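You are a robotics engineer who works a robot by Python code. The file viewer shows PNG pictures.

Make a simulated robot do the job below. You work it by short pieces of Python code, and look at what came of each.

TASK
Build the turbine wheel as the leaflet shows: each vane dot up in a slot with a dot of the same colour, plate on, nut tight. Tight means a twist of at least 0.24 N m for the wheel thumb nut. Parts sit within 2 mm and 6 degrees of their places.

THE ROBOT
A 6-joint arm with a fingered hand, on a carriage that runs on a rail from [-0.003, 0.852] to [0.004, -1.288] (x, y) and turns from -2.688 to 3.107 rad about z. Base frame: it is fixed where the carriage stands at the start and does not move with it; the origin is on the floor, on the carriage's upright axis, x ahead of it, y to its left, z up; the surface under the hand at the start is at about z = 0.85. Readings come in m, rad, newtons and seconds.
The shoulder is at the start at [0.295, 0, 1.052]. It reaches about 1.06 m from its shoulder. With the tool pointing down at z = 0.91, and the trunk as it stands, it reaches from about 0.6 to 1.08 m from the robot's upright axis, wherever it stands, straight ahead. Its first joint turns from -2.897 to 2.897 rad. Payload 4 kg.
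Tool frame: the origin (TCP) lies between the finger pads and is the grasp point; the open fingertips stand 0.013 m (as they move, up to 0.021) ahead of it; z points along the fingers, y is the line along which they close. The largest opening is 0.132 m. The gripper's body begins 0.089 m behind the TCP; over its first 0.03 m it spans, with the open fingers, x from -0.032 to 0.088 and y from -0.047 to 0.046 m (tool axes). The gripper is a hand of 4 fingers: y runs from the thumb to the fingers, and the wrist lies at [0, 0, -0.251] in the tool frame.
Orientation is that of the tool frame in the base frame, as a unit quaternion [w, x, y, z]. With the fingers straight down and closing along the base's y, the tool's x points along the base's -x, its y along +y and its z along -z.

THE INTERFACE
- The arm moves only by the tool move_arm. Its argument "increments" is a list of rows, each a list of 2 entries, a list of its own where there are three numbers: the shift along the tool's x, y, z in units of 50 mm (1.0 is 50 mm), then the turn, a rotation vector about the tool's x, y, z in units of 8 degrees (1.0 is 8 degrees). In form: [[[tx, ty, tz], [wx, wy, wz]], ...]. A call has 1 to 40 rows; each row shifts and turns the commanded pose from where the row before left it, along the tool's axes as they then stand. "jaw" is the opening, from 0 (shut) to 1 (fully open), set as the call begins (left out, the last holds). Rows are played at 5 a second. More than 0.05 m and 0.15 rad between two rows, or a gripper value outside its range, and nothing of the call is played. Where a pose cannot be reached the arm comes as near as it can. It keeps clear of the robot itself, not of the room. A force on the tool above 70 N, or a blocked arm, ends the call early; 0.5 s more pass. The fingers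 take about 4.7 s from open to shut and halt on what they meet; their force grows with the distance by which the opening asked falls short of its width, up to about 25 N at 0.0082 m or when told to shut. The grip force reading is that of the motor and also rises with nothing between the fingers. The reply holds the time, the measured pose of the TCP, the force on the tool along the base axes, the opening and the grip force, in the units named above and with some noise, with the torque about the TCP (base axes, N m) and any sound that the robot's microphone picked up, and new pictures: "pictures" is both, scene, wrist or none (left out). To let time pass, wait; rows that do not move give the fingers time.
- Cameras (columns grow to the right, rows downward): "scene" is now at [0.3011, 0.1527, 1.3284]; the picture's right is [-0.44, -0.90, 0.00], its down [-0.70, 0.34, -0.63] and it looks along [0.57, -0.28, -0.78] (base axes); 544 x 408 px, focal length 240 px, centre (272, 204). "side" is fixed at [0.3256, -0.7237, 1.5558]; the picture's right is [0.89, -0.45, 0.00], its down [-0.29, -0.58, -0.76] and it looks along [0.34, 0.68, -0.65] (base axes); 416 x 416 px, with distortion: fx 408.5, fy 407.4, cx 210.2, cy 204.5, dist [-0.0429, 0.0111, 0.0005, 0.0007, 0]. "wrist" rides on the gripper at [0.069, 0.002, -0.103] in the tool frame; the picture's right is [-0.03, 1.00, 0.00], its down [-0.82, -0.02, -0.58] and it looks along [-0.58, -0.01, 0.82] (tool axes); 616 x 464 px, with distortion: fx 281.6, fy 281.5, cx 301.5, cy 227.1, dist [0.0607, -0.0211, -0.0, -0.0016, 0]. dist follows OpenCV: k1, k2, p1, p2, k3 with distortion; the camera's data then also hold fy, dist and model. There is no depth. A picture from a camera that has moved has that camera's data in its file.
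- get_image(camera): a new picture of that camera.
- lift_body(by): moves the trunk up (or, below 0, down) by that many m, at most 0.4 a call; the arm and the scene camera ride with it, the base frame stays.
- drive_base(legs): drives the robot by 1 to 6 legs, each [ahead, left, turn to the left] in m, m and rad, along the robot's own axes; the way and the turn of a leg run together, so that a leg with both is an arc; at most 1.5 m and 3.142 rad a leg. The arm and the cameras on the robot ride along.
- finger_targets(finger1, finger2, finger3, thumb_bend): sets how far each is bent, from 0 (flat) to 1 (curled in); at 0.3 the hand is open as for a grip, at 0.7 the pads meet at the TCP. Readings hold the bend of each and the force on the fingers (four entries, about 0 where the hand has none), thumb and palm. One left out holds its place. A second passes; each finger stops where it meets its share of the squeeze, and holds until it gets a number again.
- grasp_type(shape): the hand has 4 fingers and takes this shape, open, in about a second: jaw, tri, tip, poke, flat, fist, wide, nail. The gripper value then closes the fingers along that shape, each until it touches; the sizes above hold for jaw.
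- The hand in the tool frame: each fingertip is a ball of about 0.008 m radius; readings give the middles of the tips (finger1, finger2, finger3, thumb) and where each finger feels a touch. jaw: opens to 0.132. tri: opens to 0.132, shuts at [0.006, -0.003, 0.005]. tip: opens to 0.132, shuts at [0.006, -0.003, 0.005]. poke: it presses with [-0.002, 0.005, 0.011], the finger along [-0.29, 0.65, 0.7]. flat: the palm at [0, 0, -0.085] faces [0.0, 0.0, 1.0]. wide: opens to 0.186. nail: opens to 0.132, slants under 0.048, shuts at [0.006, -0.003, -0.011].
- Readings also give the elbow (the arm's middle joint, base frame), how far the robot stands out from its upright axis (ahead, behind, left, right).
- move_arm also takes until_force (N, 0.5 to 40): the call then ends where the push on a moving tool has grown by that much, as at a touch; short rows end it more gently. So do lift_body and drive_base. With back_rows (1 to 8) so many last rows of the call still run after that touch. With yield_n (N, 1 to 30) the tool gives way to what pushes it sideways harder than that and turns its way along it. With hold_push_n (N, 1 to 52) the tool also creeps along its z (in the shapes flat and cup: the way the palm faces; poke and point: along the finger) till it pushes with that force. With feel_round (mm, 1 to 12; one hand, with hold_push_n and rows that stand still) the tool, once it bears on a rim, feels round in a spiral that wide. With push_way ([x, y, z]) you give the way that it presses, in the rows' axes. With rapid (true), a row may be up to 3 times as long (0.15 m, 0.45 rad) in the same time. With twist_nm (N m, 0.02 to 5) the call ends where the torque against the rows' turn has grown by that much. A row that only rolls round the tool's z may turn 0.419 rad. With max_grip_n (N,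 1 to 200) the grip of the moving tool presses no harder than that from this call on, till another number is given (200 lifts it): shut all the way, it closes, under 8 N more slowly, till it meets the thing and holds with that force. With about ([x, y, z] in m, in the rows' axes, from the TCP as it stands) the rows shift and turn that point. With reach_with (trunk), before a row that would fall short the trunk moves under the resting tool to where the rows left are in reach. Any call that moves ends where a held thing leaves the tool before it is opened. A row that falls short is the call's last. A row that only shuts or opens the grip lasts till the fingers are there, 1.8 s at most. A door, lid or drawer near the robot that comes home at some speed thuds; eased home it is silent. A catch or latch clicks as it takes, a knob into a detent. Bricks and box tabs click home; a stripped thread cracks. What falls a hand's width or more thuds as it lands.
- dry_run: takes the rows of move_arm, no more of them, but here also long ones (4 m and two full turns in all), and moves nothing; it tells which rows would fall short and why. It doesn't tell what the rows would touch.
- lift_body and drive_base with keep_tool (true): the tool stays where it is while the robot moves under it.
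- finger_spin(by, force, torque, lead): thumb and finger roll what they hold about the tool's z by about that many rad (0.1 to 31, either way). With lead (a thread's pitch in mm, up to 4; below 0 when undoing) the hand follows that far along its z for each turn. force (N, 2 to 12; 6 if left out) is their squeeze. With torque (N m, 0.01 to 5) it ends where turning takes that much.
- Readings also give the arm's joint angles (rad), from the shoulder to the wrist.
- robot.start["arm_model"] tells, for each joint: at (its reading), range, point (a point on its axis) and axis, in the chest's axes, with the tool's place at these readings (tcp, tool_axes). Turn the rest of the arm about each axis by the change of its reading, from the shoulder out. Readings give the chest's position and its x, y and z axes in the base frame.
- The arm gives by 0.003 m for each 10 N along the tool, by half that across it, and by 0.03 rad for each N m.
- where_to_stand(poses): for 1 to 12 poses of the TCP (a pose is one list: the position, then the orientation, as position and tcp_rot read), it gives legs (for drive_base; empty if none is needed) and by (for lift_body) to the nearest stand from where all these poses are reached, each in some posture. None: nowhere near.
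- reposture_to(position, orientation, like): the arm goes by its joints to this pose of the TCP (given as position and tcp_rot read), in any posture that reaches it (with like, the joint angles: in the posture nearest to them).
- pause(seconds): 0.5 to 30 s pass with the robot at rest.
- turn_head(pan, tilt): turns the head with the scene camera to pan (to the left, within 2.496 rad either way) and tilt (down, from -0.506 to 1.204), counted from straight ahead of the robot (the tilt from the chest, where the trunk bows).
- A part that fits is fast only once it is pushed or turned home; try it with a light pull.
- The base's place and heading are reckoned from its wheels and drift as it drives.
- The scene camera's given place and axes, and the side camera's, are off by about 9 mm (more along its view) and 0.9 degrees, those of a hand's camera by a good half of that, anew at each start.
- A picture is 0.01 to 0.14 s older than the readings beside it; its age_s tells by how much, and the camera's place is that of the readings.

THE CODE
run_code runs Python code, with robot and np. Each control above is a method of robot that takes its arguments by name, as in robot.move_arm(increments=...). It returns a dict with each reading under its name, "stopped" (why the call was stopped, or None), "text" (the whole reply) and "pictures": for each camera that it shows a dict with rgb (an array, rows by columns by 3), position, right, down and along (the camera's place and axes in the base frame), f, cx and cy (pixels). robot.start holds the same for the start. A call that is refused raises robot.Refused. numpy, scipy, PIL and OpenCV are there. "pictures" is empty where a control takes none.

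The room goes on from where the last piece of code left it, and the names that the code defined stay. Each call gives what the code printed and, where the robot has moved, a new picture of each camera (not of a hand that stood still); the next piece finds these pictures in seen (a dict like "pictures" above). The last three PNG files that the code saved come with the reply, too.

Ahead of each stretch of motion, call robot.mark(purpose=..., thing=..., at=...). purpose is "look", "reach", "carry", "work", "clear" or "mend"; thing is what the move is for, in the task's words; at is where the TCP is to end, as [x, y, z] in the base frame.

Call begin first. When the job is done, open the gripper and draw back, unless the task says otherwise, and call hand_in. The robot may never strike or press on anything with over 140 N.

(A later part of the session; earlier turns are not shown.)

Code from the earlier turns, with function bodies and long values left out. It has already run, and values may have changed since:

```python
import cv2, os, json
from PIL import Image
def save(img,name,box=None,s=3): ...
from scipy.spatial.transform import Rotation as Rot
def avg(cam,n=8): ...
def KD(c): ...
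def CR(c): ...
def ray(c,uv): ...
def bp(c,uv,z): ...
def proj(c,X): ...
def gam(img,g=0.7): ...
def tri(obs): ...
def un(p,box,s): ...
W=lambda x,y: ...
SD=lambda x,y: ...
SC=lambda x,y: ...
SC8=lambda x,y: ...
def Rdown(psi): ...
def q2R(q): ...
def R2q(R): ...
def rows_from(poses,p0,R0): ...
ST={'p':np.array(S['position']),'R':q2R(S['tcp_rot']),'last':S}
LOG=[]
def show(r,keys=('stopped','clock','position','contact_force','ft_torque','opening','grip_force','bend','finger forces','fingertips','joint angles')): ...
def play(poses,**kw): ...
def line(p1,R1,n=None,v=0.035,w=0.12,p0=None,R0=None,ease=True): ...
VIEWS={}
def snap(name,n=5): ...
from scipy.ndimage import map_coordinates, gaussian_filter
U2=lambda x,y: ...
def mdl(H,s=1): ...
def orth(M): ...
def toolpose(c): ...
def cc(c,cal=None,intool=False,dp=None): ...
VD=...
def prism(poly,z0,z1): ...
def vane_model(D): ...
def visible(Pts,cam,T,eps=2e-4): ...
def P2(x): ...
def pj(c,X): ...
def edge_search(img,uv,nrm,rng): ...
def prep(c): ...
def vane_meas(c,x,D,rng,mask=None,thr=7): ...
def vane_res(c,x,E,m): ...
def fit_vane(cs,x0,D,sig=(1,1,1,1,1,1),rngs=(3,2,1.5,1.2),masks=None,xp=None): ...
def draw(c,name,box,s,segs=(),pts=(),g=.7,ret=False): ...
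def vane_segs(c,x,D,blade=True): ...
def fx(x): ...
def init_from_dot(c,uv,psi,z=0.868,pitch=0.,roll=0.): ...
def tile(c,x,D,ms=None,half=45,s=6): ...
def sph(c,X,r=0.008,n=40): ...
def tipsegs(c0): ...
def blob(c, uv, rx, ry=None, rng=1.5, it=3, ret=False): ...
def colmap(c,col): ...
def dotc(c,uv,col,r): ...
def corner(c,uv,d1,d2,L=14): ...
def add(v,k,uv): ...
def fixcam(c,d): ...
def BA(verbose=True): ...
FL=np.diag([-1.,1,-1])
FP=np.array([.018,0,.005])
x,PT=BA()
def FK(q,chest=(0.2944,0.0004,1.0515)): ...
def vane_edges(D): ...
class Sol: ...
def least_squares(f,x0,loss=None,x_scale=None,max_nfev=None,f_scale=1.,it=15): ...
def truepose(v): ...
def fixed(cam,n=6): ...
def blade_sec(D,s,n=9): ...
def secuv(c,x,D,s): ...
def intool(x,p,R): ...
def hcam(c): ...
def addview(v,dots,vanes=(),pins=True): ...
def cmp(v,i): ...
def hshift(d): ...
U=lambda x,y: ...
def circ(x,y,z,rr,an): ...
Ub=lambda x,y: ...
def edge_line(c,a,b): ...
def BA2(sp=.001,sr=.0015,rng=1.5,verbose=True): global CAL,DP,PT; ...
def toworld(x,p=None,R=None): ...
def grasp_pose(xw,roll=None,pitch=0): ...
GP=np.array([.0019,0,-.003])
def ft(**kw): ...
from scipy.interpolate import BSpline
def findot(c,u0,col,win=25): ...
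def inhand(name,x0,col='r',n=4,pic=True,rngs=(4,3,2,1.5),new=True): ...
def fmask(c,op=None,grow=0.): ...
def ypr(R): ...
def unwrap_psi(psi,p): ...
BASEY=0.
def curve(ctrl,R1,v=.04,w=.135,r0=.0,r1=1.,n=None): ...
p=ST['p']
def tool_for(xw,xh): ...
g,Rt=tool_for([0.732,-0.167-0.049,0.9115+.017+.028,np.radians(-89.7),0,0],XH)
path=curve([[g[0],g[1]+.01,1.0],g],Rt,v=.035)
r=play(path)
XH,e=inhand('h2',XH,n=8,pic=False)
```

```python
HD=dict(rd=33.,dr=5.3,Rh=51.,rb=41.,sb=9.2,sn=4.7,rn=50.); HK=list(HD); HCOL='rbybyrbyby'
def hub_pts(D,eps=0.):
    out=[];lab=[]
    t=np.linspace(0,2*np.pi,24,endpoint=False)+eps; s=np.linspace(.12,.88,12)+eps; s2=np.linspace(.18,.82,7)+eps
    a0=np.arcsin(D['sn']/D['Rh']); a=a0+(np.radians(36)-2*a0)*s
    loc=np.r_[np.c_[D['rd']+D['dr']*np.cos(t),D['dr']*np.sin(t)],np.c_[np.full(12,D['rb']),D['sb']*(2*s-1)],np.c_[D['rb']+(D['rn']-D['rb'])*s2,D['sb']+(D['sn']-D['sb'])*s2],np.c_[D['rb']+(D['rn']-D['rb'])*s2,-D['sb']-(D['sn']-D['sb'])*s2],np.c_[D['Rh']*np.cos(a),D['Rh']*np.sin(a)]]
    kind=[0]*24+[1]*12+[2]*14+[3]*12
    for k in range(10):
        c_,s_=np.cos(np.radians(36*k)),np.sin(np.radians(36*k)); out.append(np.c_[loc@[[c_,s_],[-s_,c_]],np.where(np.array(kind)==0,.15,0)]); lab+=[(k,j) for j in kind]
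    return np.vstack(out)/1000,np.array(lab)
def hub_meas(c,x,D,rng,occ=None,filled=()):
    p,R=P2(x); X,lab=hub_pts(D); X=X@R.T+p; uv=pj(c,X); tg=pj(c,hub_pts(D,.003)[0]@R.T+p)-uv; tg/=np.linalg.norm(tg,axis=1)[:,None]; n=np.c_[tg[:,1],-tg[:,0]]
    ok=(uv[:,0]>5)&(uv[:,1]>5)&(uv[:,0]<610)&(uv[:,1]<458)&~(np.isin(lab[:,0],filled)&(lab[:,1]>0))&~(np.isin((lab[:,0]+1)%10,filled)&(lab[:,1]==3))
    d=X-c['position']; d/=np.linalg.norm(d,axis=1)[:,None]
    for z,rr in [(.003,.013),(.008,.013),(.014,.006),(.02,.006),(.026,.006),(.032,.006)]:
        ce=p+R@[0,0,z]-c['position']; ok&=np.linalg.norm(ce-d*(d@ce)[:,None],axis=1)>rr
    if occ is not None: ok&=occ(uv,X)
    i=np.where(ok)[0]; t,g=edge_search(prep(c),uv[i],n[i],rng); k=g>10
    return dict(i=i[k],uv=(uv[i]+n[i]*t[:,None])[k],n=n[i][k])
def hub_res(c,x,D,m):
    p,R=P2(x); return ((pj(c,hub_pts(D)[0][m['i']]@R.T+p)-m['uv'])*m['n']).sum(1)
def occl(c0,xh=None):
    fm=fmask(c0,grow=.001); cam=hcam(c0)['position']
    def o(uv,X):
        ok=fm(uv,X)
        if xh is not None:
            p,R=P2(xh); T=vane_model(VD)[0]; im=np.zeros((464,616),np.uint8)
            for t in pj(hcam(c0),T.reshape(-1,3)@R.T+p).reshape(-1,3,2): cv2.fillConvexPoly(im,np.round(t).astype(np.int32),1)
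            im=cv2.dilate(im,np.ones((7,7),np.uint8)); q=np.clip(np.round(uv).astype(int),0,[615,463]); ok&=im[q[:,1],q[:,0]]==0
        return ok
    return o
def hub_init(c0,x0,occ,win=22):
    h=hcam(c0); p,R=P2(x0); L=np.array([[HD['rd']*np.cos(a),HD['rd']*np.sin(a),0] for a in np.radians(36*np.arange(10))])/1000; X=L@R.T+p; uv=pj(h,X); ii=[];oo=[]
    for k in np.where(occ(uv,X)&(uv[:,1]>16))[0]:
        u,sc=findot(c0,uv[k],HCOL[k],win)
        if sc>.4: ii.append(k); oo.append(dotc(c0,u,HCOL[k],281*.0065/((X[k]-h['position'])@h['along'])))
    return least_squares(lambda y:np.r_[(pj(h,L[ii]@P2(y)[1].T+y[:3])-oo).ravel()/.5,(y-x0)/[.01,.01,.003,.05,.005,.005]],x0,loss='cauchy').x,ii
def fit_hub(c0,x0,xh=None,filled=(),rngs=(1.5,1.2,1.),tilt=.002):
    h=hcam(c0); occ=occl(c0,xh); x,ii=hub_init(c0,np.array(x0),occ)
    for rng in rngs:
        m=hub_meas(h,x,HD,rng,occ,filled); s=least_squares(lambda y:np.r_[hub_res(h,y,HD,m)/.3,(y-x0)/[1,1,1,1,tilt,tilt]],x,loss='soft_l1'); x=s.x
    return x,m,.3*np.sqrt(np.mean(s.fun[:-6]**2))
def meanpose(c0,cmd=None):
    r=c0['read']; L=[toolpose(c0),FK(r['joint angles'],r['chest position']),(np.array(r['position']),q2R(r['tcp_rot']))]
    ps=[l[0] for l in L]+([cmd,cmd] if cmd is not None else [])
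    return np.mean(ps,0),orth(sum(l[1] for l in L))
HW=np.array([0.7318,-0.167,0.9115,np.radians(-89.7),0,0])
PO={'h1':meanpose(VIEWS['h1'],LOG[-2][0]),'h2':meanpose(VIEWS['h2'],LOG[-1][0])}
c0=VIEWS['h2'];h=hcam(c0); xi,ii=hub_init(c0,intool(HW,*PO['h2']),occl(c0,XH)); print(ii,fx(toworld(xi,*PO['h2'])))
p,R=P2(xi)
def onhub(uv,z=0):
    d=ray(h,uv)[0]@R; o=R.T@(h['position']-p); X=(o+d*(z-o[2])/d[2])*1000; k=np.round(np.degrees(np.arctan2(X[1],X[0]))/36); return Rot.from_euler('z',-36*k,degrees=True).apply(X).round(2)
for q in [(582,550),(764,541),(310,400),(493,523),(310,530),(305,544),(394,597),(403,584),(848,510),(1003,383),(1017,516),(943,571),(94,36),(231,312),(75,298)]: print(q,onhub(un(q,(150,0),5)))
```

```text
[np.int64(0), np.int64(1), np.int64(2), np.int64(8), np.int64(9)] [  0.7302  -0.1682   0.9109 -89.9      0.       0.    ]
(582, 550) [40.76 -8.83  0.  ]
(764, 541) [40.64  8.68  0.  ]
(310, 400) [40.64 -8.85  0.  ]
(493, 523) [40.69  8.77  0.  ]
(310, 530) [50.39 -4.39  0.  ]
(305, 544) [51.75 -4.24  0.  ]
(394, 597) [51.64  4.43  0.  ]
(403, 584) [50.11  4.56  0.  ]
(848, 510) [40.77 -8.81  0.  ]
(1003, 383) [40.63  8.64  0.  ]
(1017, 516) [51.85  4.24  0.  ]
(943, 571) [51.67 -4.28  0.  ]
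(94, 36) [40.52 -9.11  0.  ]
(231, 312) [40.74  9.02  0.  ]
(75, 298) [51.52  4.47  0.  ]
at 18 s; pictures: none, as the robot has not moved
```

```python
HD.update(Rh=52.,rb=40.65,sb=8.85,sn=4.45,rn=50.2,dr=5.3)
FK_=['dr','Rh','rb','sb','sn']
for it in range(2):
    xh2,m2,rms=fit_hub(VIEWS['h2'],xi,XH,rngs=(2.5,1.5,1))
    def f(y):
        D=dict(HD);D.update(zip(FK_,y[6:]*1000)); return np.r_[hub_res(h,y[:6],D,m2)/.3,(y[:6]-xi)/[1,1,1,1,.002,.002]]
    s=least_squares(f,np.r_[xh2,[HD[k]/1000 for k in FK_]],loss='soft_l1'); HD.update(zip(FK_,s.x[6:]*1000)); xh2=s.x[:6]; print({k:round(float(v),2) for k,v in HD.items()},.3*np.sqrt((s.fun**2).mean()),fx(toworld(xh2,*PO['h2'])))
xh1,m1,rms=fit_hub(VIEWS['h1'],intool(toworld(xh2,*PO['h2']),*PO['h1']),VIEWS['h1']['xh']); print(fx(toworld(xh1,*PO['h1'])),rms,len(m1['i']))
def rel(xh,xhub,k):
    p,R=P2(xhub); R=R@Rot.from_euler('z',36*k,degrees=True).as_matrix(); a,A=P2(xh); return R.T@(a-p),R.T@A
a,A=rel(XH,xh2,0); print(a*1000,np.degrees(Rot.from_matrix(A).as_euler('ZYX')))
p,R=P2(xh2)
for q,z in [((1268,345),-.017),((0,455),-.017),((300,708),-.017),((680,199),.008),((680,199),.010),((680,199),.012),((520,40),.008),((520,40),.012),((846,20),.008),((846,20),.012),((728,100),.033),((797,30),.033),((662,30),.033),((125,250),-.017),((398,545),-.017)]: print(q,z,np.hypot(*onhub(un(q,(150,0),5),z)[:2]).round(2),onhub(un(q,(150,0),5),z))
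draw(h,'a.png',(150,0,450,200),5,vane_segs(h,XH,VD,False),[(m2['uv'],(255,0,255)),(pj(h,hub_pts(HD)[0]@R.T+p),(0,255,0))])
```

```text
{'rd': 33.0, 'dr': 5.36, 'Rh': 51.84, 'rb': 40.74, 'sb': 8.85, 'sn': 4.2, 'rn': 50.2} 0.1413510951408166 [  0.7302  -0.1683   0.9105 -89.9     -0.      -0.    ]
{'rd': 33.0, 'dr': 5.36, 'Rh': 51.84, 'rb': 40.74, 'sb': 8.85, 'sn': 4.19, 'rn': 50.2} 0.1418049031478126 [  0.7302  -0.1683   0.9105 -89.9      0.      -0.    ]
[  0.7284  -0.1668   0.9107 -90.2      0.1     -0.    ] 0.20875147561866977 243
[47.72    1.7195 46.176 ] [0.5558 0.242  0.6734]
(1268, 345) -0.017 71.54 [ 71.12  -7.73 -17.  ]
(0, 455) -0.017 71.72 [ 70.1   15.16 -17.  ]
(300, 708) -0.017 73.84 [ 73.72   4.16 -17.  ]
(680, 199) 0.008 12.4 [12.4   0.26  8.  ]
(680, 199) 0.01 12.13 [12.13 -0.   10.  ]
(680, 199) 0.012 11.85 [11.85 -0.26 12.  ]
(520, 40) 0.008 11.45 [11.44 -0.55  8.  ]
(520, 40) 0.012 11.56 [11.53 -0.85 12.  ]
(846, 20) 0.008 13.0 [12.79  2.32  8.  ]
(846, 20) 0.012 12.07 [11.86  2.26 12.  ]
(728, 100) 0.033 4.05 [ 4.05  0.09 33.  ]
(797, 30) 0.033 4.34 [ 4.3   0.58 33.  ]
(662, 30) 0.033 3.91 [ 3.89 -0.4  33.  ]
(125, 250) -0.017 50.2 [ 50.01   4.41 -17.  ]
(398, 545) -0.017 52.58 [ 52.35   4.95 -17.  ]
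at 18 s; pictures: a.png
```

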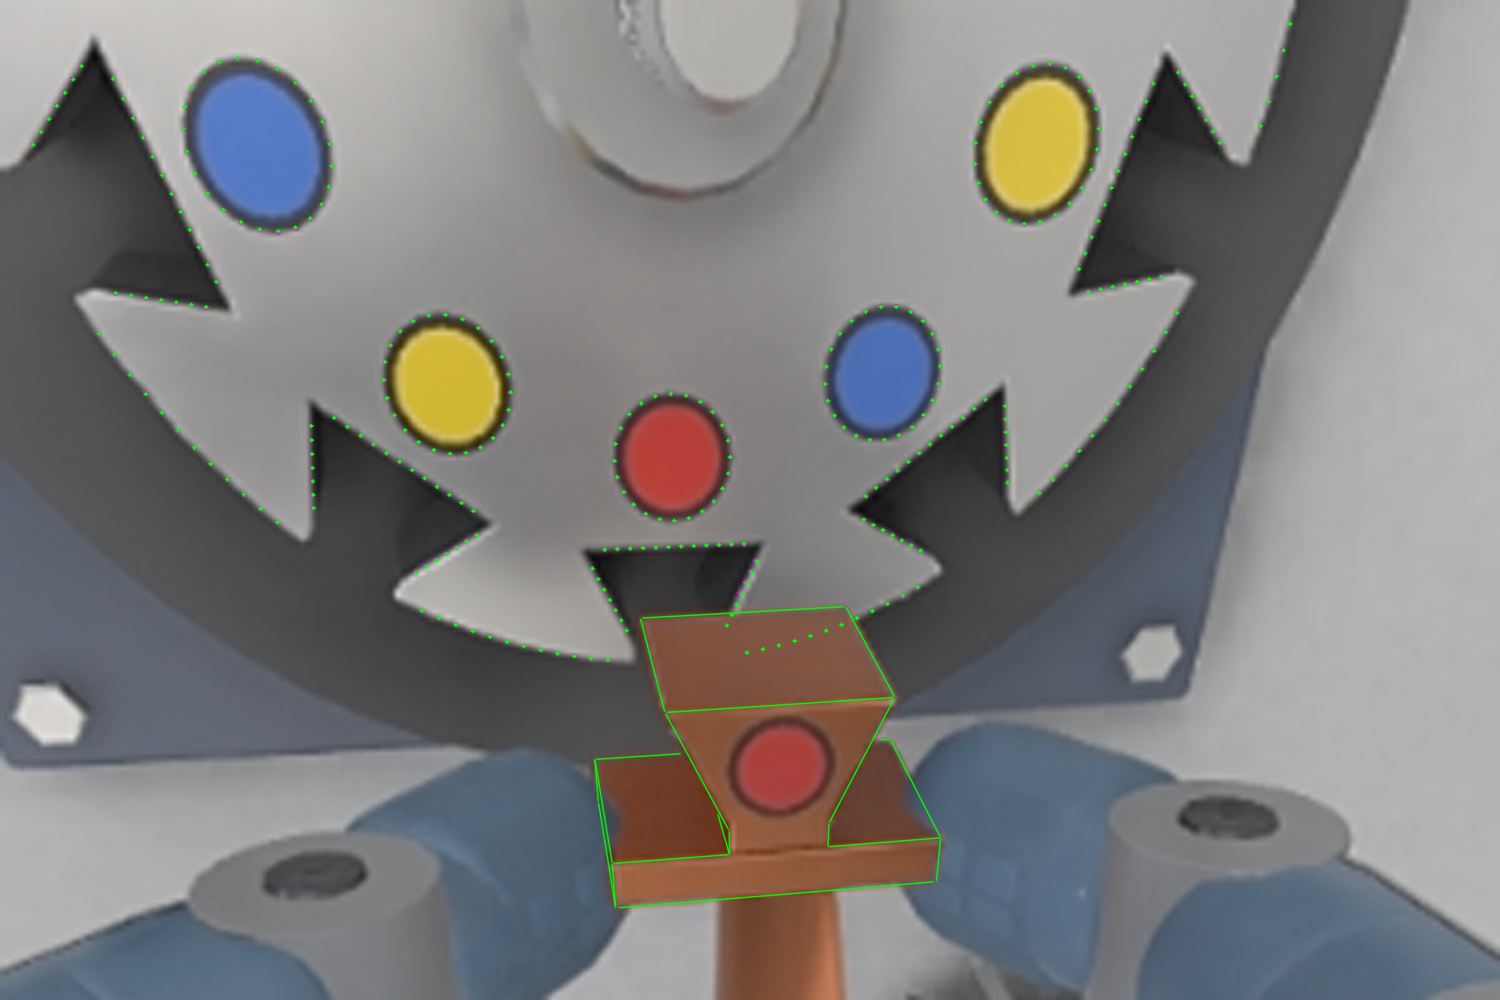

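```python
R0S=52.55; FILLED=[]
HW=toworld(xh2,*PO['h2']); HW[4:]=0; XHUB=xh2
def look(name,k,col,n=5,pic=True,x0=None):
    global XH,XHUB
    XH,e=inhand(name,XH if x0 is None else x0,col,n=n,pic=False,rngs=(3,2,1.5,1.2)); c0=VIEWS[name]; h=hcam(c0)
    XHUB,m,rms=fit_hub(c0,intool(HW,*meanpose(c0,ST['p'])),XH,FILLED); c0['xhub']=XHUB
    a,A=rel(XH,XHUB,k); b=(a+A@[-.007,0,-.017])*1000-[R0S-7,0,0]
    print('hub rms',round(rms,2),len(m['i']),'| root bottom err',b.round(2),'top',(a*1000-[R0S,0,0]).round(2),'ypr',np.degrees(Rot.from_matrix(A).as_euler('ZYX')).round(2))
    if pic:
        p,R=P2(XHUB); draw(h,'a.png',(200,70,390,210),6,vane_segs(h,XH,VD,False),[(pj(h,hub_pts(HD)[0][m['i']]@R.T+p),(0,255,255))])
    return b,A
def slot_target(k,hgt,rot=1.,dr=0.,dy=0.):
    # commanded pose that puts the root's bottom hgt mm above the hub top
    a,A=rel(XH,XHUB,k); p,R=P2(XHUB); Rs=ST['R']@FL@R@Rot.from_euler('z',36*k,degrees=True).as_matrix(); ps=ST['p']+ST['R']@FL@p
    b=ps+Rs@(a+A@[-.007,0,-.017]); b1=ps+Rs@np.array([R0S-7+dr,dy,hgt])/1000
    dR=Rot.from_rotvec(-rot*Rs@Rot.from_matrix(A).as_rotvec()).as_matrix()
    return b1+dR@(ST['p']-b),dR@ST['R']
g,Rt=slot_target(0,2.5); print(g)
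r=play(curve([g+[0,0,.016],g+[0,0,.008],g],Rt,n=6,r1=.6)); show(r,('clock','position','contact_force','joint angles','finger forces'))
b,A=look('h3',0,'r')
```

```text
[ 0.724  -0.2408  0.9324]
clock : 19.4
position : [0.725, -0.2404, 0.9325]
contact_force : [-0.1, 0.1, -0.4]
joint angles : [0.503, 0.321, 0.0, 2.119, -0.037, 0.511, -0.496]
finger forces : [10.3, 0.0, 0.0, 0.0, 10.3, 0.0]
psi -89.19 z axis [ 0.1547 -0.1066 -0.9822]
in hand [-0.0201  0.0064 -0.0012 -1.8     6.4    -9.6   ] n 224 rms 0.31 grip pt [-0.57  5.83  0.66]
hub rms 0.18 263 | root bottom err [ 0.28 -0.4   3.27] top [ 0.38 -0.24 20.23] ypr [-0.18  0.31 -0.61]
at 19 s; pictures: scene, wrist, side, a.png
```

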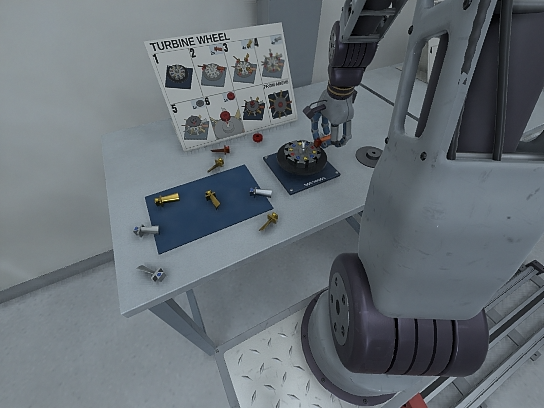

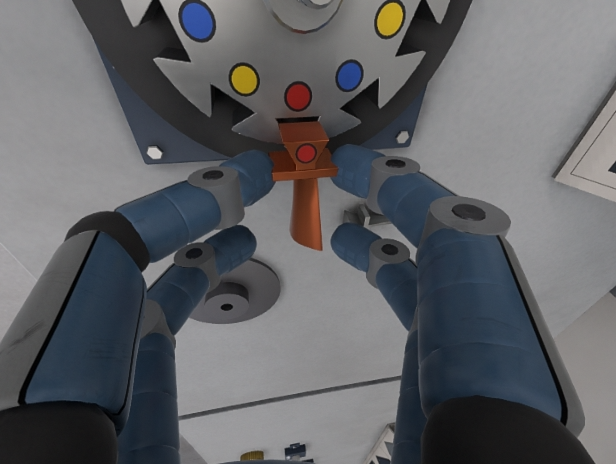

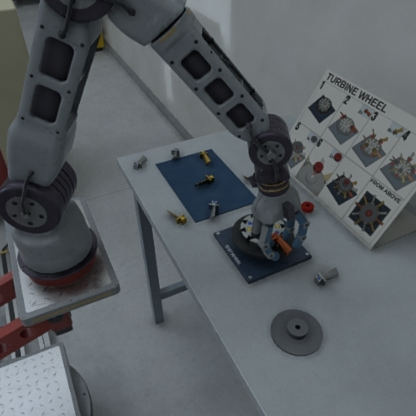

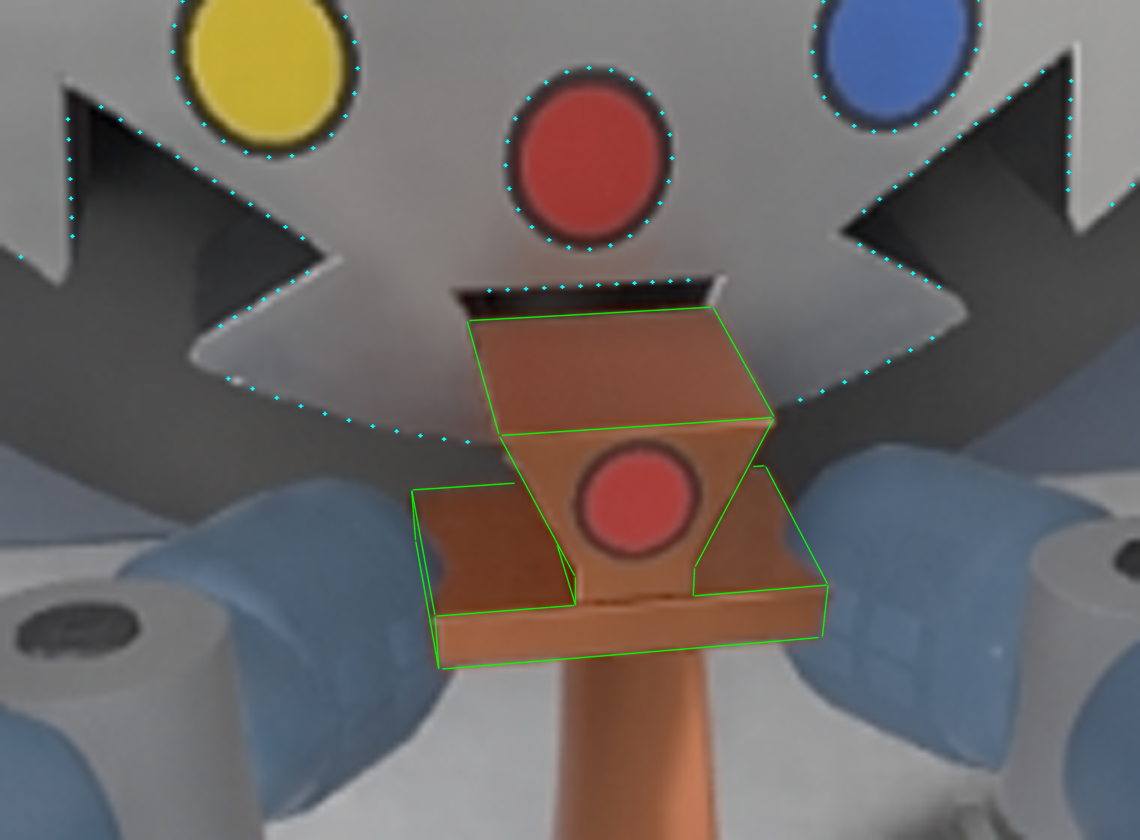

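```python
g,Rt=slot_target(0,0.5,rot=0)
r=play([(g+[0,0,.0012],Rt),(g,Rt)]); show(r,('clock','position','contact_force','joint angles','finger forces'))
b,A=look('h4',0,'r')
```

```text
clock : 20.1
position : [0.7254, -0.2416, 0.9307]
contact_force : [0.1, -0.3, -0.9]
joint angles : [0.501, 0.326, 0.0, 2.122, -0.037, 0.504, -0.492]
finger forces : [10.3, 0.0, 0.0, 0.0, 10.4, 0.1]
psi -89.19 z axis [ 0.1547 -0.1066 -0.9822]
in hand [ -0.0205   0.0063  -0.0003  -2.5      7.6    -10.7   ] n 213 rms 0.34 grip pt [-1.01  5.67  1.48]
hub rms 0.18 254 | root bottom err [-1.2  -0.41  1.61] top [-0.73 -0.03 18.4 ] ypr [-0.67  1.57 -1.57]
at 20 s; pictures: scene, wrist, side, a.png
```

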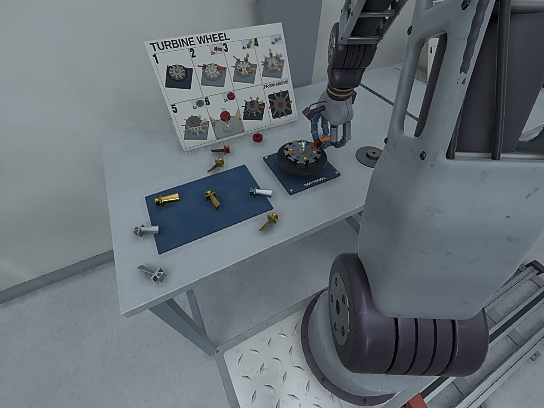

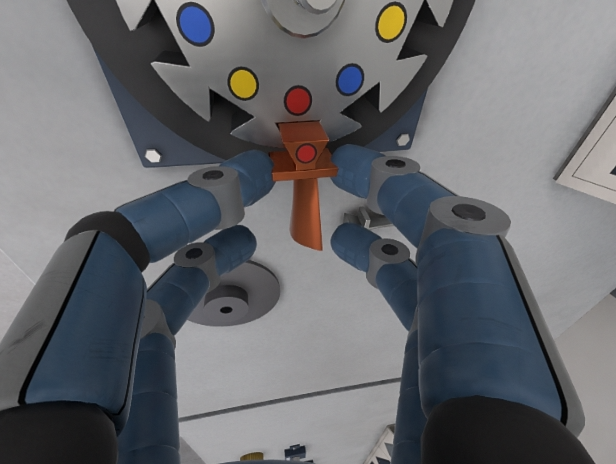

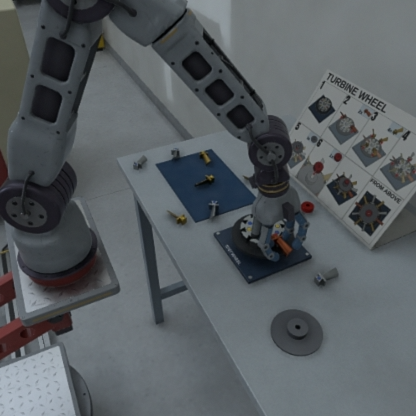

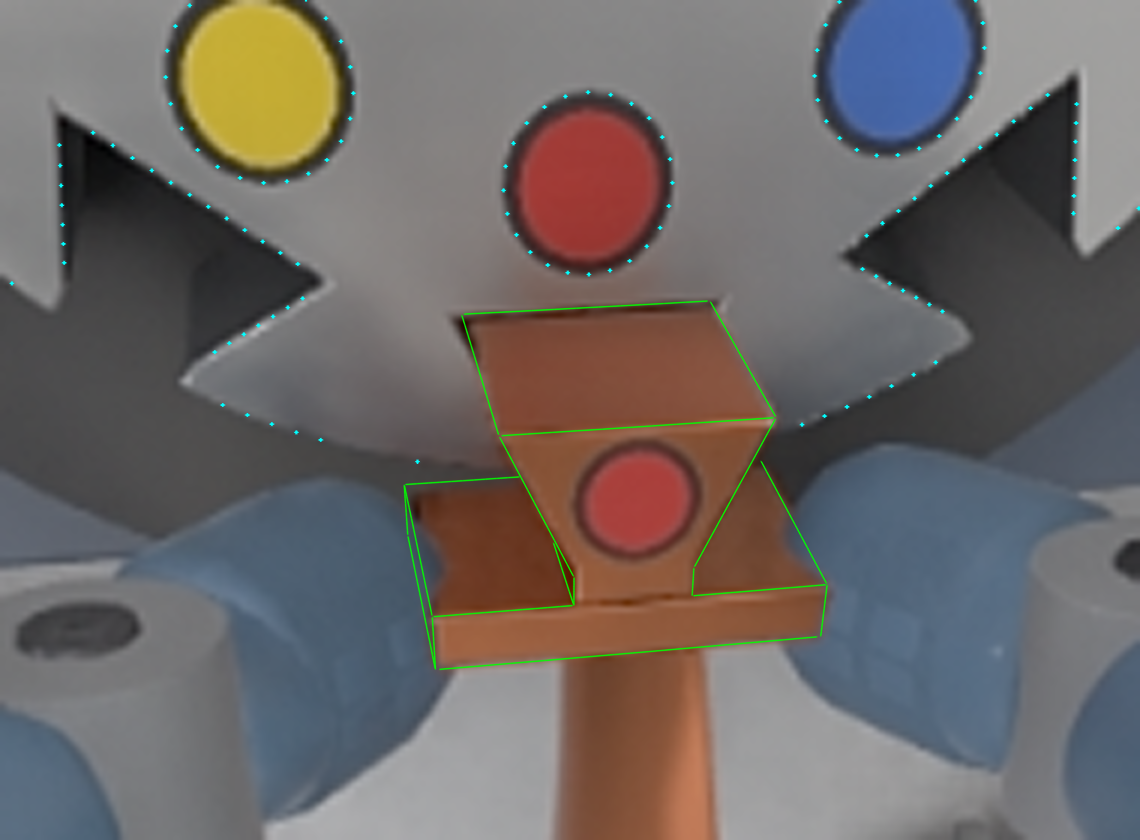

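```python
def report(k):
    a,A=rel(XH,XHUB,k); b=(a+A@[-.007,0,-.017])*1000-[R0S-7,0,0]
    print('root bottom err',b.round(2),'top',(a*1000-[R0S,0,0]).round(2),'ypr',np.degrees(Rot.from_matrix(A).as_euler('ZYX')).round(2)); return b
for v in('h1','h2','h3'):
    XH=VIEWS[v]['xh']; report(0)
vs=[VIEWS[v] for v in('h1','h2','h3')]
XH,ms,inf=fit_vane([hcam(c) for c in vs],XH,VD,rngs=(1.5,1.2,1),masks=[fmask(c) for c in vs]); print(fx(XH),inf); report(0)
ims=[]
for v in('h1','h3','h4'):
    h=hcam(VIEWS[v]); ims.append(np.vstack([draw(h,None,(262,110,346,186),7,ret=True),draw(h,None,(262,110,346,186),7,vane_segs(h,XH,VD,False),ret=True)]))
Image.fromarray(np.hstack(ims)).save('a.png')
```

```text
root bottom err [-0.09  0.11  0.38] top [-0.18  0.18 17.42] ypr [-0.4  -0.31 -0.4 ]
root bottom err [-0.35  0.16  0.78] top [-0.35  0.17 17.79] ypr [ 0.08 -0.01 -0.02]
root bottom err [-0.38  0.05  0.68] top [-0.28  0.19 17.63] ypr [-0.17  0.35 -0.56]
[-0.0201  0.0064 -0.0012 -1.8     6.1    -9.5   ] {'n': 669, 'rms': np.float64(0.29946782947575656), 'sd': array([0.0298, 0.0139, 0.0752, 0.063 , 0.0562, 0.1016])}
root bottom err [-0.27  0.1   0.61] top [-0.27  0.2  17.61] ypr [-0.21  0.01 -0.41]
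at 20 s; pictures: a.png
```

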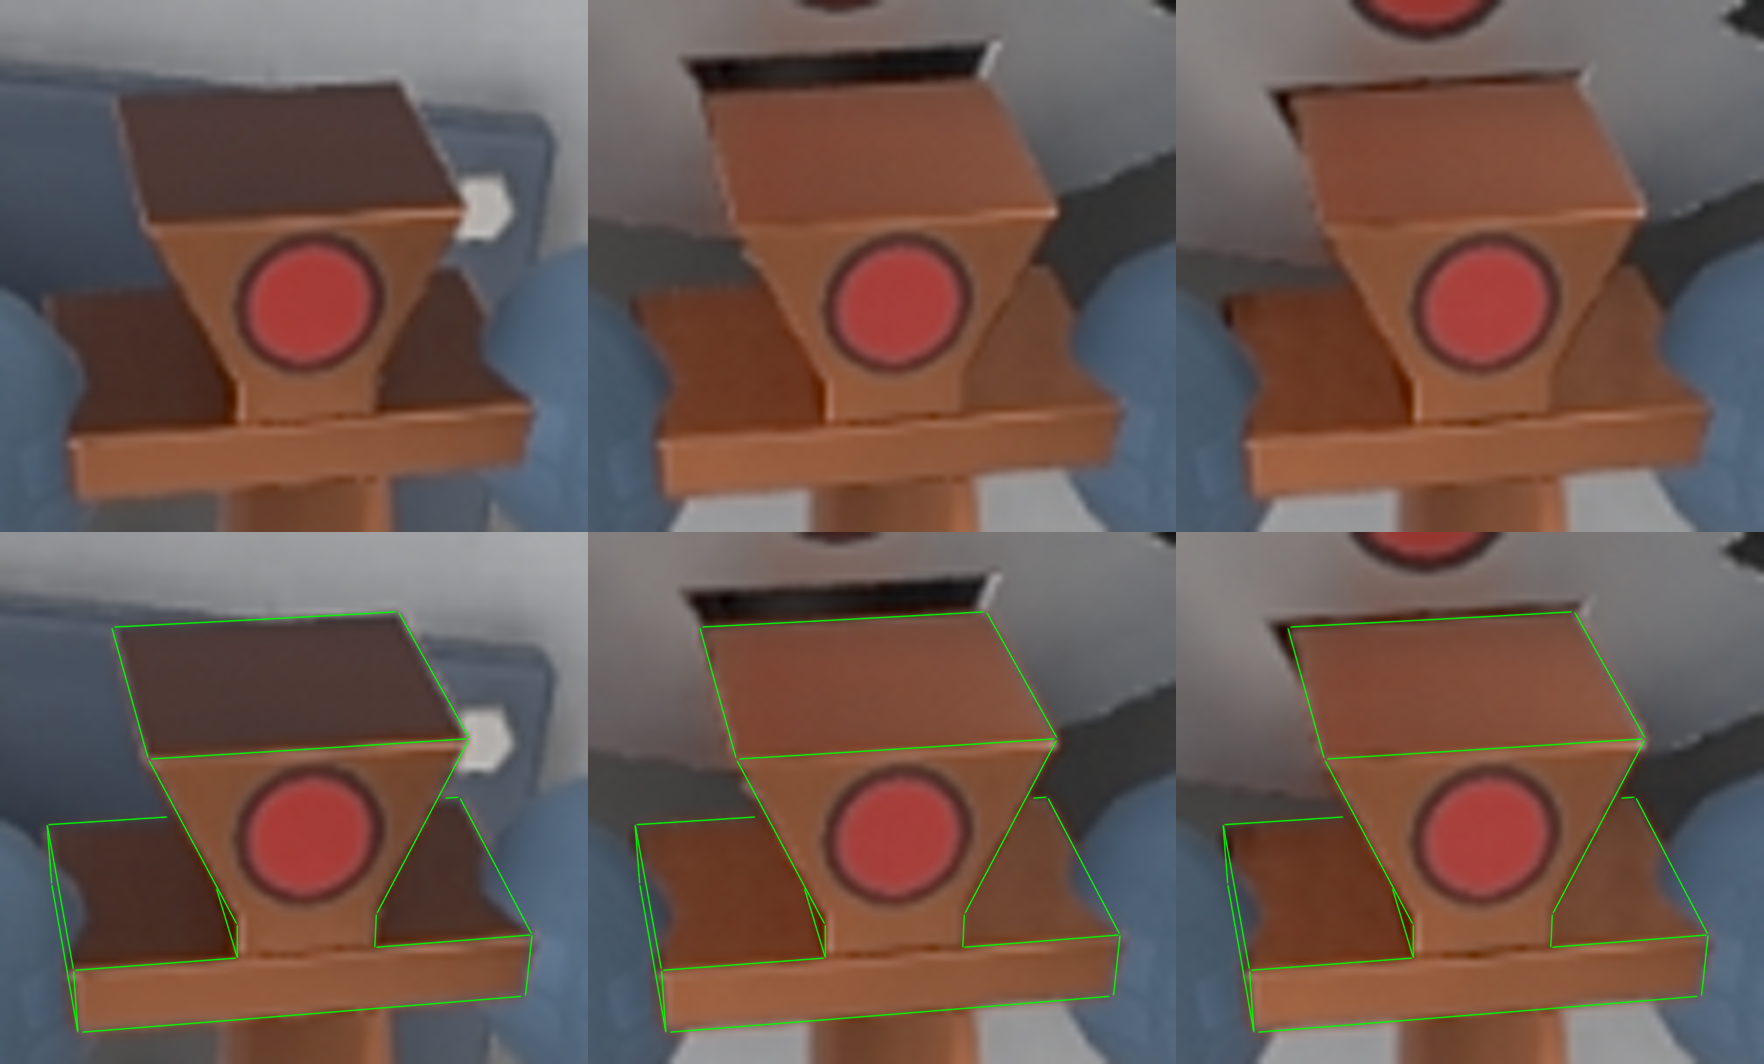

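```python
g,Rt=slot_target(0,0.,rot=0)
path=[(g-[0,0,z/1000],Rt) for z in (0,1,2.5,4.5,6.5,8.5,10.5,12)]
r=play(path,until_force=3); print(r['text'])
b,A=look('h5',0,'r')
```

```text
clock: 21.4
position: [0.725, -0.2416, 0.9277]
tcp_rot: [0.093, 0.696, 0.712, 0.015]
contact_force: [-1.7, -0.1, -1.3]
ft_torque: [-0.01, 0.0, 0.04]
opening: 0.0215
grip_force: 10.7
shape: fingers
bend: [0.6, 0.59, 0.59, 0.65]
finger forces: [9.9, 0.0, 0.0, 0.0, 10.9, 0.0]
fingertips: [[0.0186, 0.0241, 0.0072], [-0.0188, 0.0259, 0.0064], [-0.0179, -0.0254, 0.0059], [0.0195, -0.0129, 0.0041]]
touch: [[0.0181, 0.0185, 0.0062], -, -, [0.0186, -0.0088, 0.0043]]
joint angles: [0.503, 0.332, 0.0, 2.122, -0.037, 0.499, -0.496]
elbow: [0.4504, -0.0853, 1.4398]
joints allow a turn about the tool's z of: [3.491, -2.443]
trunk travel left (down, up): [-0.368, 0.261]
robot x, y, heading: [0.0011, -0.0011, 0.001]
stands out: [0.781, 0.3, 1.082, 1.519]
chest position: [0.2944, 0.0004, 1.0515]
chest axes: [[1.0, 0.0, 0.0], [0.0, 1.0, 0.0], [0.0, 0.0, 1.0]]
head pan, tilt: [-0.457, 0.887]
stopped in row 4: the force on the tool changed by as much as was asked; the commanded pose now lies on the row's line, as far along as the tool got
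in hand [-0.0194  0.0063 -0.0022 -1.4     8.     -9.2   ] n 215 rms 0.3 grip pt [ 0.03  5.79 -0.44]
hub rms 0.18 250 | root bottom err [ 0.52  0.35 -2.96] top [ 1.04  0.49 13.82] ypr [ 0.53  1.77 -0.24]
at 21 s; pictures: scene, wrist, side, a.png
```

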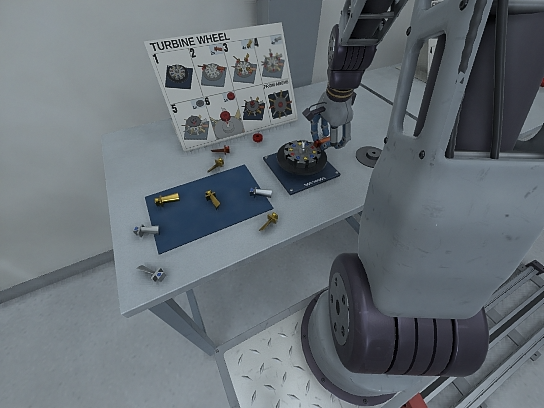

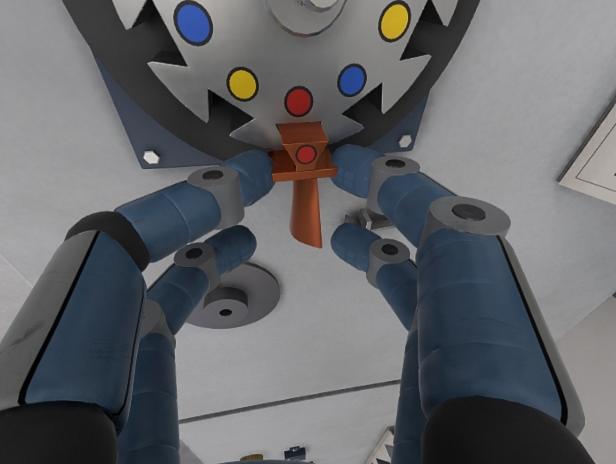

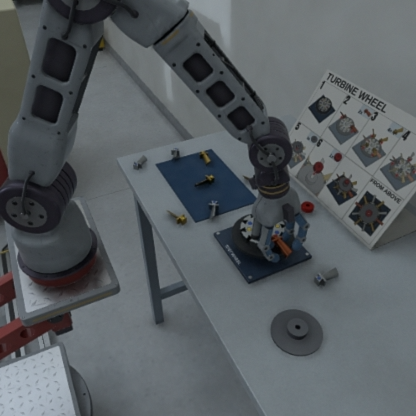

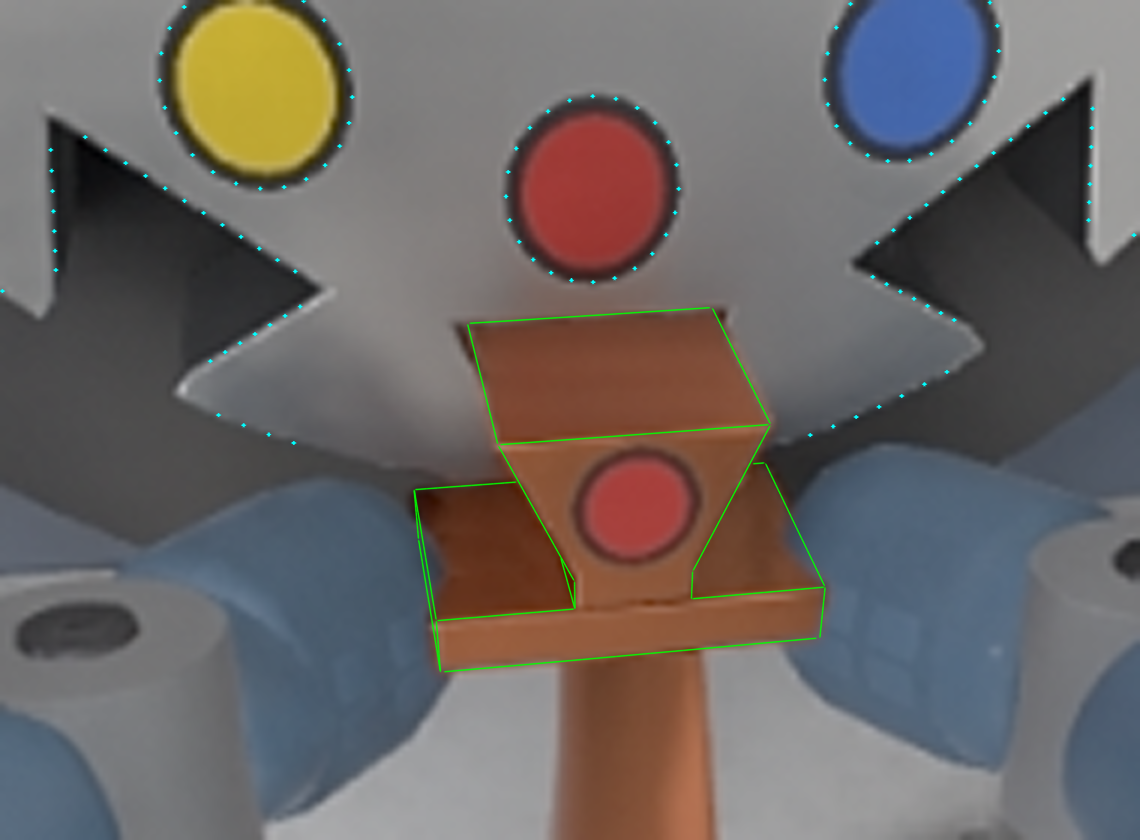

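```python
def make_template(c0,xh):
    h=hcam(c0); p,R=P2(xh); m=vane_meas(h,xh,VD,1.2,fmask(c0)); E=vane_edges(VD); Pt=E[m['idx'],0]+(E[m['idx'],1]-E[m['idx'],0])*m['s'][:,None]; Tg=E[m['idx'],1]-E[m['idx'],0]; uv=m['uv']
    B=[];BT=[]
    sec=lambda s:blade_sec(VD,s,17)/1000
    for sg in(1,-1):
        f=lambda s:sec(s)[(sg*pj(h,sec(s)@R.T+p)[:,0]).argmax()]
        for s in np.linspace(.25,.92,16): B.append(f(s)); BT.append(f(.95)-f(.2))
    b=sec(1.)[17:]
    for i in range(5,13): B+=[b[i],(b[i]+b[i+1])/2]; BT+=[b[i+1]-b[i-1],b[i+1]-b[i]]
    for t in np.linspace(0,2*np.pi,30,endpoint=False): B.append(np.array([-VD['xd']+3.35*np.cos(t),3.35*np.sin(t),.1])/1000); BT.append(np.array([-np.sin(t),np.cos(t),0]))
    B=np.array(B);BT=np.array(BT);BT/=np.linalg.norm(BT,axis=1)[:,None]; u=pj(h,B@R.T+p); tg=pj(h,(B+BT*1e-4)@R.T+p)-u; tg/=np.linalg.norm(tg,axis=1)[:,None]; n=np.c_[tg[:,1],-tg[:,0]]
    t,g=edge_search(prep(h),u[:-30],n[:-30],4); t2,g2=edge_search(prep(h),u[-30:],n[-30:],.9); t=np.r_[t,t2];g=np.r_[g,g2]; ok=(g>10)&fmask(c0)(u,B@R.T+p)
    Pt=np.r_[Pt,B[ok]];Tg=np.r_[Tg,BT[ok]];uv=np.r_[uv,(u+n*t[:,None])[ok]]; Tg/=np.linalg.norm(Tg,axis=1)[:,None]
    d=ray(h,uv); X=h['position']+d*np.linalg.norm(Pt@R.T+p-h['position'],axis=1)[:,None]
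    return (X-p)@R,Tg
def track(c0,x0,TP,zmin=-1.,col=None,rngs=(2.5,1.5,1,.9)):
    h=hcam(c0); Pt,Tg=TP; k=(Pt[:,2]>zmin)|(Pt[:,0]>.005); Pt,Tg=Pt[k],Tg[k]; x=np.array(x0)
    if col:
        d=P2(x)[0]+P2(x)[1]@[-.007,0,0]; u,sc=findot(c0,pj(h,d)[0],col,12)
        if sc>.3: x[:3]+=bp(h,dotc(c0,u,col,12.5),d[2])-d
    for rng in rngs:
        p,R=P2(x); u=pj(h,Pt@R.T+p); tg=pj(h,(Pt+Tg*1e-4)@R.T+p)-u; tg/=np.linalg.norm(tg,axis=1)[:,None]; n=np.c_[tg[:,1],-tg[:,0]]
        t,g=edge_search(prep(h),u,n,rng); w=np.minimum(g/20,1)*(g>7); m=u+n*t[:,None]
        s=least_squares(lambda y:np.r_[((pj(h,Pt@P2(y)[1].T+y[:3])-m)*n).sum(1)*w/.2,(y-x0)/[.001,.001,.0002,.02,.05,.01]],x,loss='cauchy'); x=s.x
    return x,m[w>0],.2*np.sqrt(np.mean(s.fun[:-6]**2))
TP=make_template(VIEWS['h3'],VIEWS['h3']['xh'])
XH=VIEWS['h3']['xh']
for v in('h2','h4','h5'):
    XH,m,rms=track(VIEWS[v],XH,TP,-.012,'r'); XHUB=VIEWS[v].get('xhub',xh2); print(v,fx(XH),round(rms,2),len(m)); report(0)
h=hcam(VIEWS['h5']); draw(h,'a.png',(240,100,370,260),6,vane_segs(h,XH,VD,False),[(m,(255,0,255))])
```

```text
h2 [-0.0202  0.0064 -0.0011 -1.9     6.5    -9.7   ] 0.13 234
root bottom err [-5.03  1.73 29.22] top [-4.82  1.75 46.13] ypr [0.26 0.71 0.07]
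h4 [-0.0202  0.0064 -0.0011 -1.8     6.5    -9.6   ] 0.1 235
root bottom err [-0.47  0.03  0.8 ] top [-0.33  0.17 17.74] ypr [-0.16  0.44 -0.54]
h5 [ -0.0199   0.0063  -0.0011  -1.7      8.7    -10.    ] 0.23 223
root bottom err [-0.29 -0.01 -1.81] top [ 0.44  0.33 14.86] ypr [ 0.31  2.5  -1.  ]
at 21 s; pictures: a.png
```

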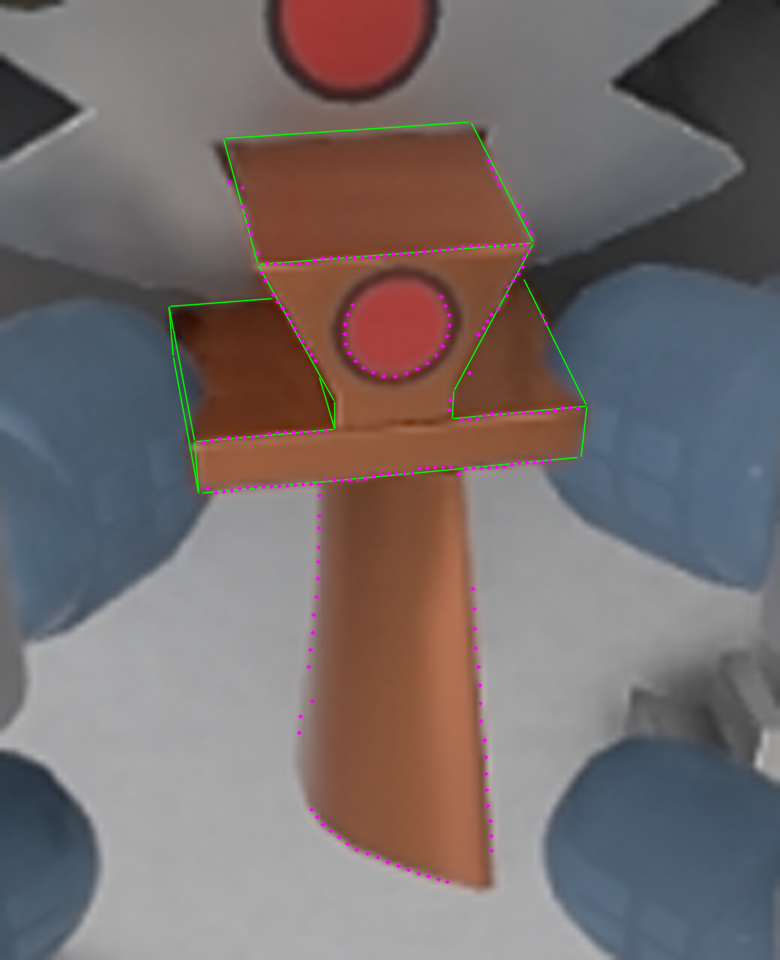

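```python
import re
def play(poses,**kw):
    r=robot.move_arm(increments=rows_from(poses,ST['p'],ST['R']),**kw)
    m=re.search(r'stopped in row (\d+)',r['text'])
    if m and "row's line" in r['text']:
        i=int(m.group(1))-1; a,Ra=(ST['p'],ST['R']) if i==0 else poses[i-1]; b,Rb=poses[i]; d=np.array(b)-a; s=np.clip((np.array(r['position'])-a)@d/(d@d+1e-12),0,1)
        ST['p'],ST['R']=a+s*d,Rot.from_rotvec(s*Rot.from_matrix(Rb@Ra.T).as_rotvec()).as_matrix()@Ra
    elif r['stopped'] or 'hold_push_n' in kw or 'yield_n' in kw: ST['p'],ST['R']=np.array(r['position']),(q2R(r['tcp_rot']) if r['stopped'] else poses[-1][1])
    else: ST['p'],ST['R']=np.array(poses[-1][0]),poses[-1][1]
    if r['stopped']: print('>>',r['text'].split('\n')[-1])
    ST['last']=r; LOG.append((ST['p'].copy(),ST['R'].copy(),{k:v for k,v in r.items() if k!='pictures'})); return r
ST['p']=g-[0,0,.002]; ST['R']=Rt
g,Rt=slot_target(0,0.,rot=.8,dr=-.1,dy=-.15)
path=[(g-[0,0,z/1000],Rt) for z in (2.2,3.5,5.5,7.5,9.5,11.5)]
r=play(path,until_force=3.5); show(r,('clock','position','contact_force','joint angles','finger forces','touch'))
def look2(name,k,col,zmin=-1,n=4,pic=True):
    global XH,XHUB
    c0=snap(name,n); prep(c0); h=hcam(c0); XH,m,rms=track(c0,XH,TP,zmin,col); c0['xh']=XH
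    XHUB,mh,rms2=fit_hub(c0,intool(HW,*meanpose(c0,ST['p'])),XH,FILLED); c0['xhub']=XHUB; print(name,fx(XH),round(rms,2),len(m),'hub',round(rms2,2),len(mh['i']))
    if pic: draw(h,'a.png',(200,70,390,260),5,vane_segs(h,XH,VD,False),[(m,(255,0,255)),(mh['uv'],(0,255,255))])
    return report(k)
b=look2('h6',0,'r',-.005)
```

```text
clock : 23.1
position : [0.7247, -0.2405, 0.919]
contact_force : [-0.5, 0.4, -0.2]
joint angles : [0.487, 0.337, 0.0, 2.152, -0.112, 0.44, -0.407]
finger forces : [10.2, 0.0, 0.0, 0.1, 10.5, 0.0]
touch : [[0.0184, 0.0181, 0.0066], None, None, [0.0197, -0.0068, 0.0033]]
psi -89.72 z axis [ 0.167  -0.1419 -0.9757]
h6 [-0.0198  0.0064 -0.0012 -1.9     8.9    -9.8   ] 0.25 211 hub 0.17 242
root bottom err [ -0.26   0.04 -10.98] top [-0.03  0.03  5.92] ypr [-0.3   0.78 -0.11]
at 23 s; pictures: scene, wrist, side, a.png
```

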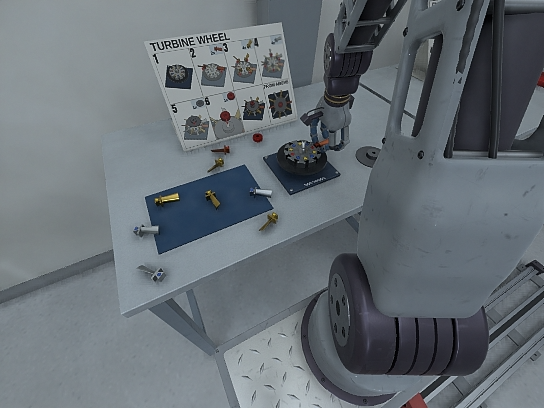

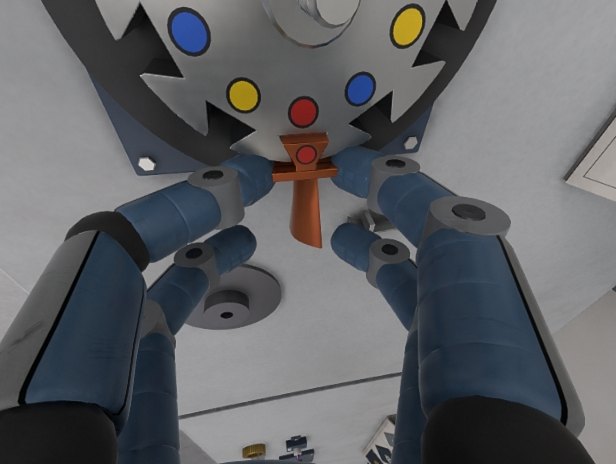

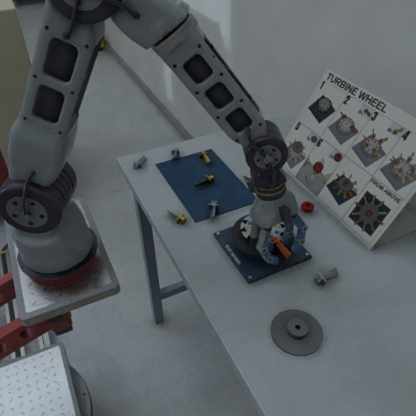

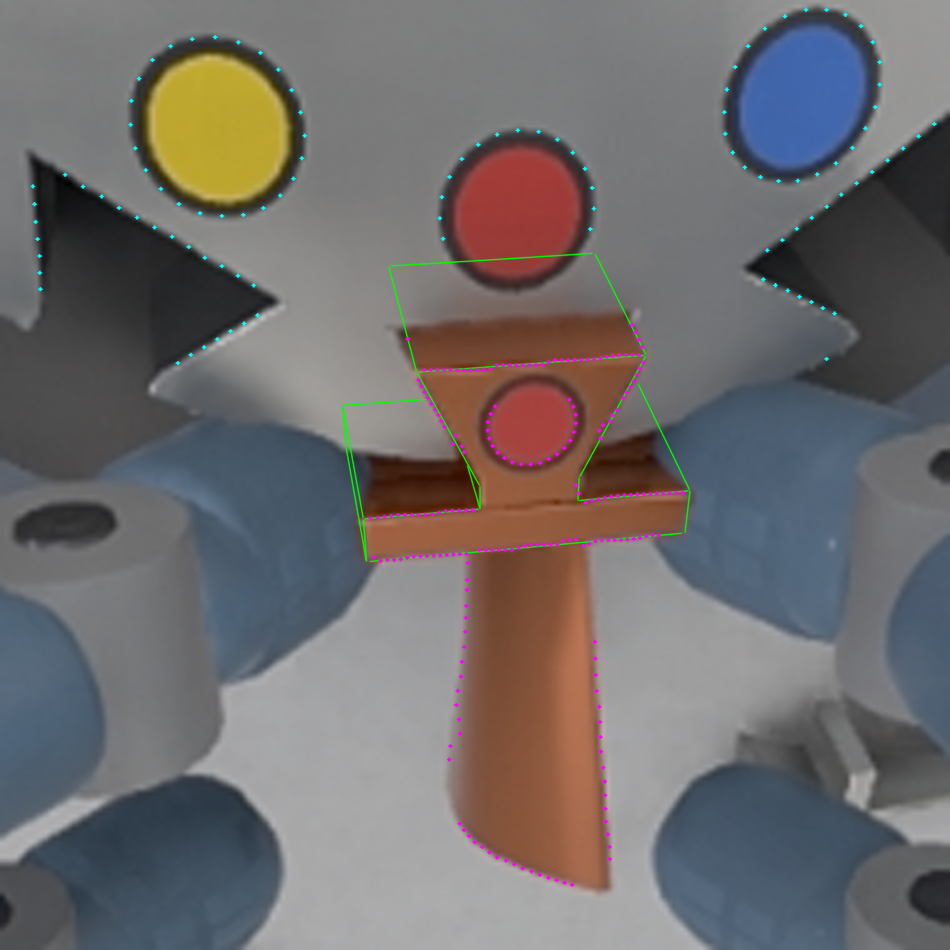

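```python
robot.mark(purpose='clear',thing='first red-dot vane',at=(ST['p']+[0,0,.05]).tolist())
r=ft(finger1=.585,thumb_bend=.585); show(r)
b=look2('h7',0,'r',-.001)
```

```text
stopped : None
clock : 24.0
position : [0.7247, -0.2405, 0.9195]
contact_force : [-0.2, 0.4, 0.3]
ft_torque : [-0.01, -0.02, -0.02]
opening : 0.0391
grip_force : 0.0
bend : [0.58, 0.59, 0.59, 0.58]
finger forces : [0.1, 0.0, 0.1, 0.1, 0.0, 0.0]
fingertips : [[0.0182, 0.0272, 0.0064], [-0.0188, 0.0259, 0.0064], [-0.0179, -0.0254, 0.0059], [0.0192, -0.027, 0.0056]]
joint angles : [0.487, 0.337, 0.0, 2.152, -0.112, 0.44, -0.407]
psi -89.72 z axis [ 0.167  -0.1419 -0.9757]
h7 [-0.0197  0.0058 -0.0023 -2.4    13.     -9.    ] 0.27 199 hub 0.19 247
root bottom err [ -1.21  -0.1  -11.73] top [ 0.22 -0.36  4.61] ypr [-0.04  4.91  0.87]
at 24 s; pictures: scene, wrist, side, a.png
```

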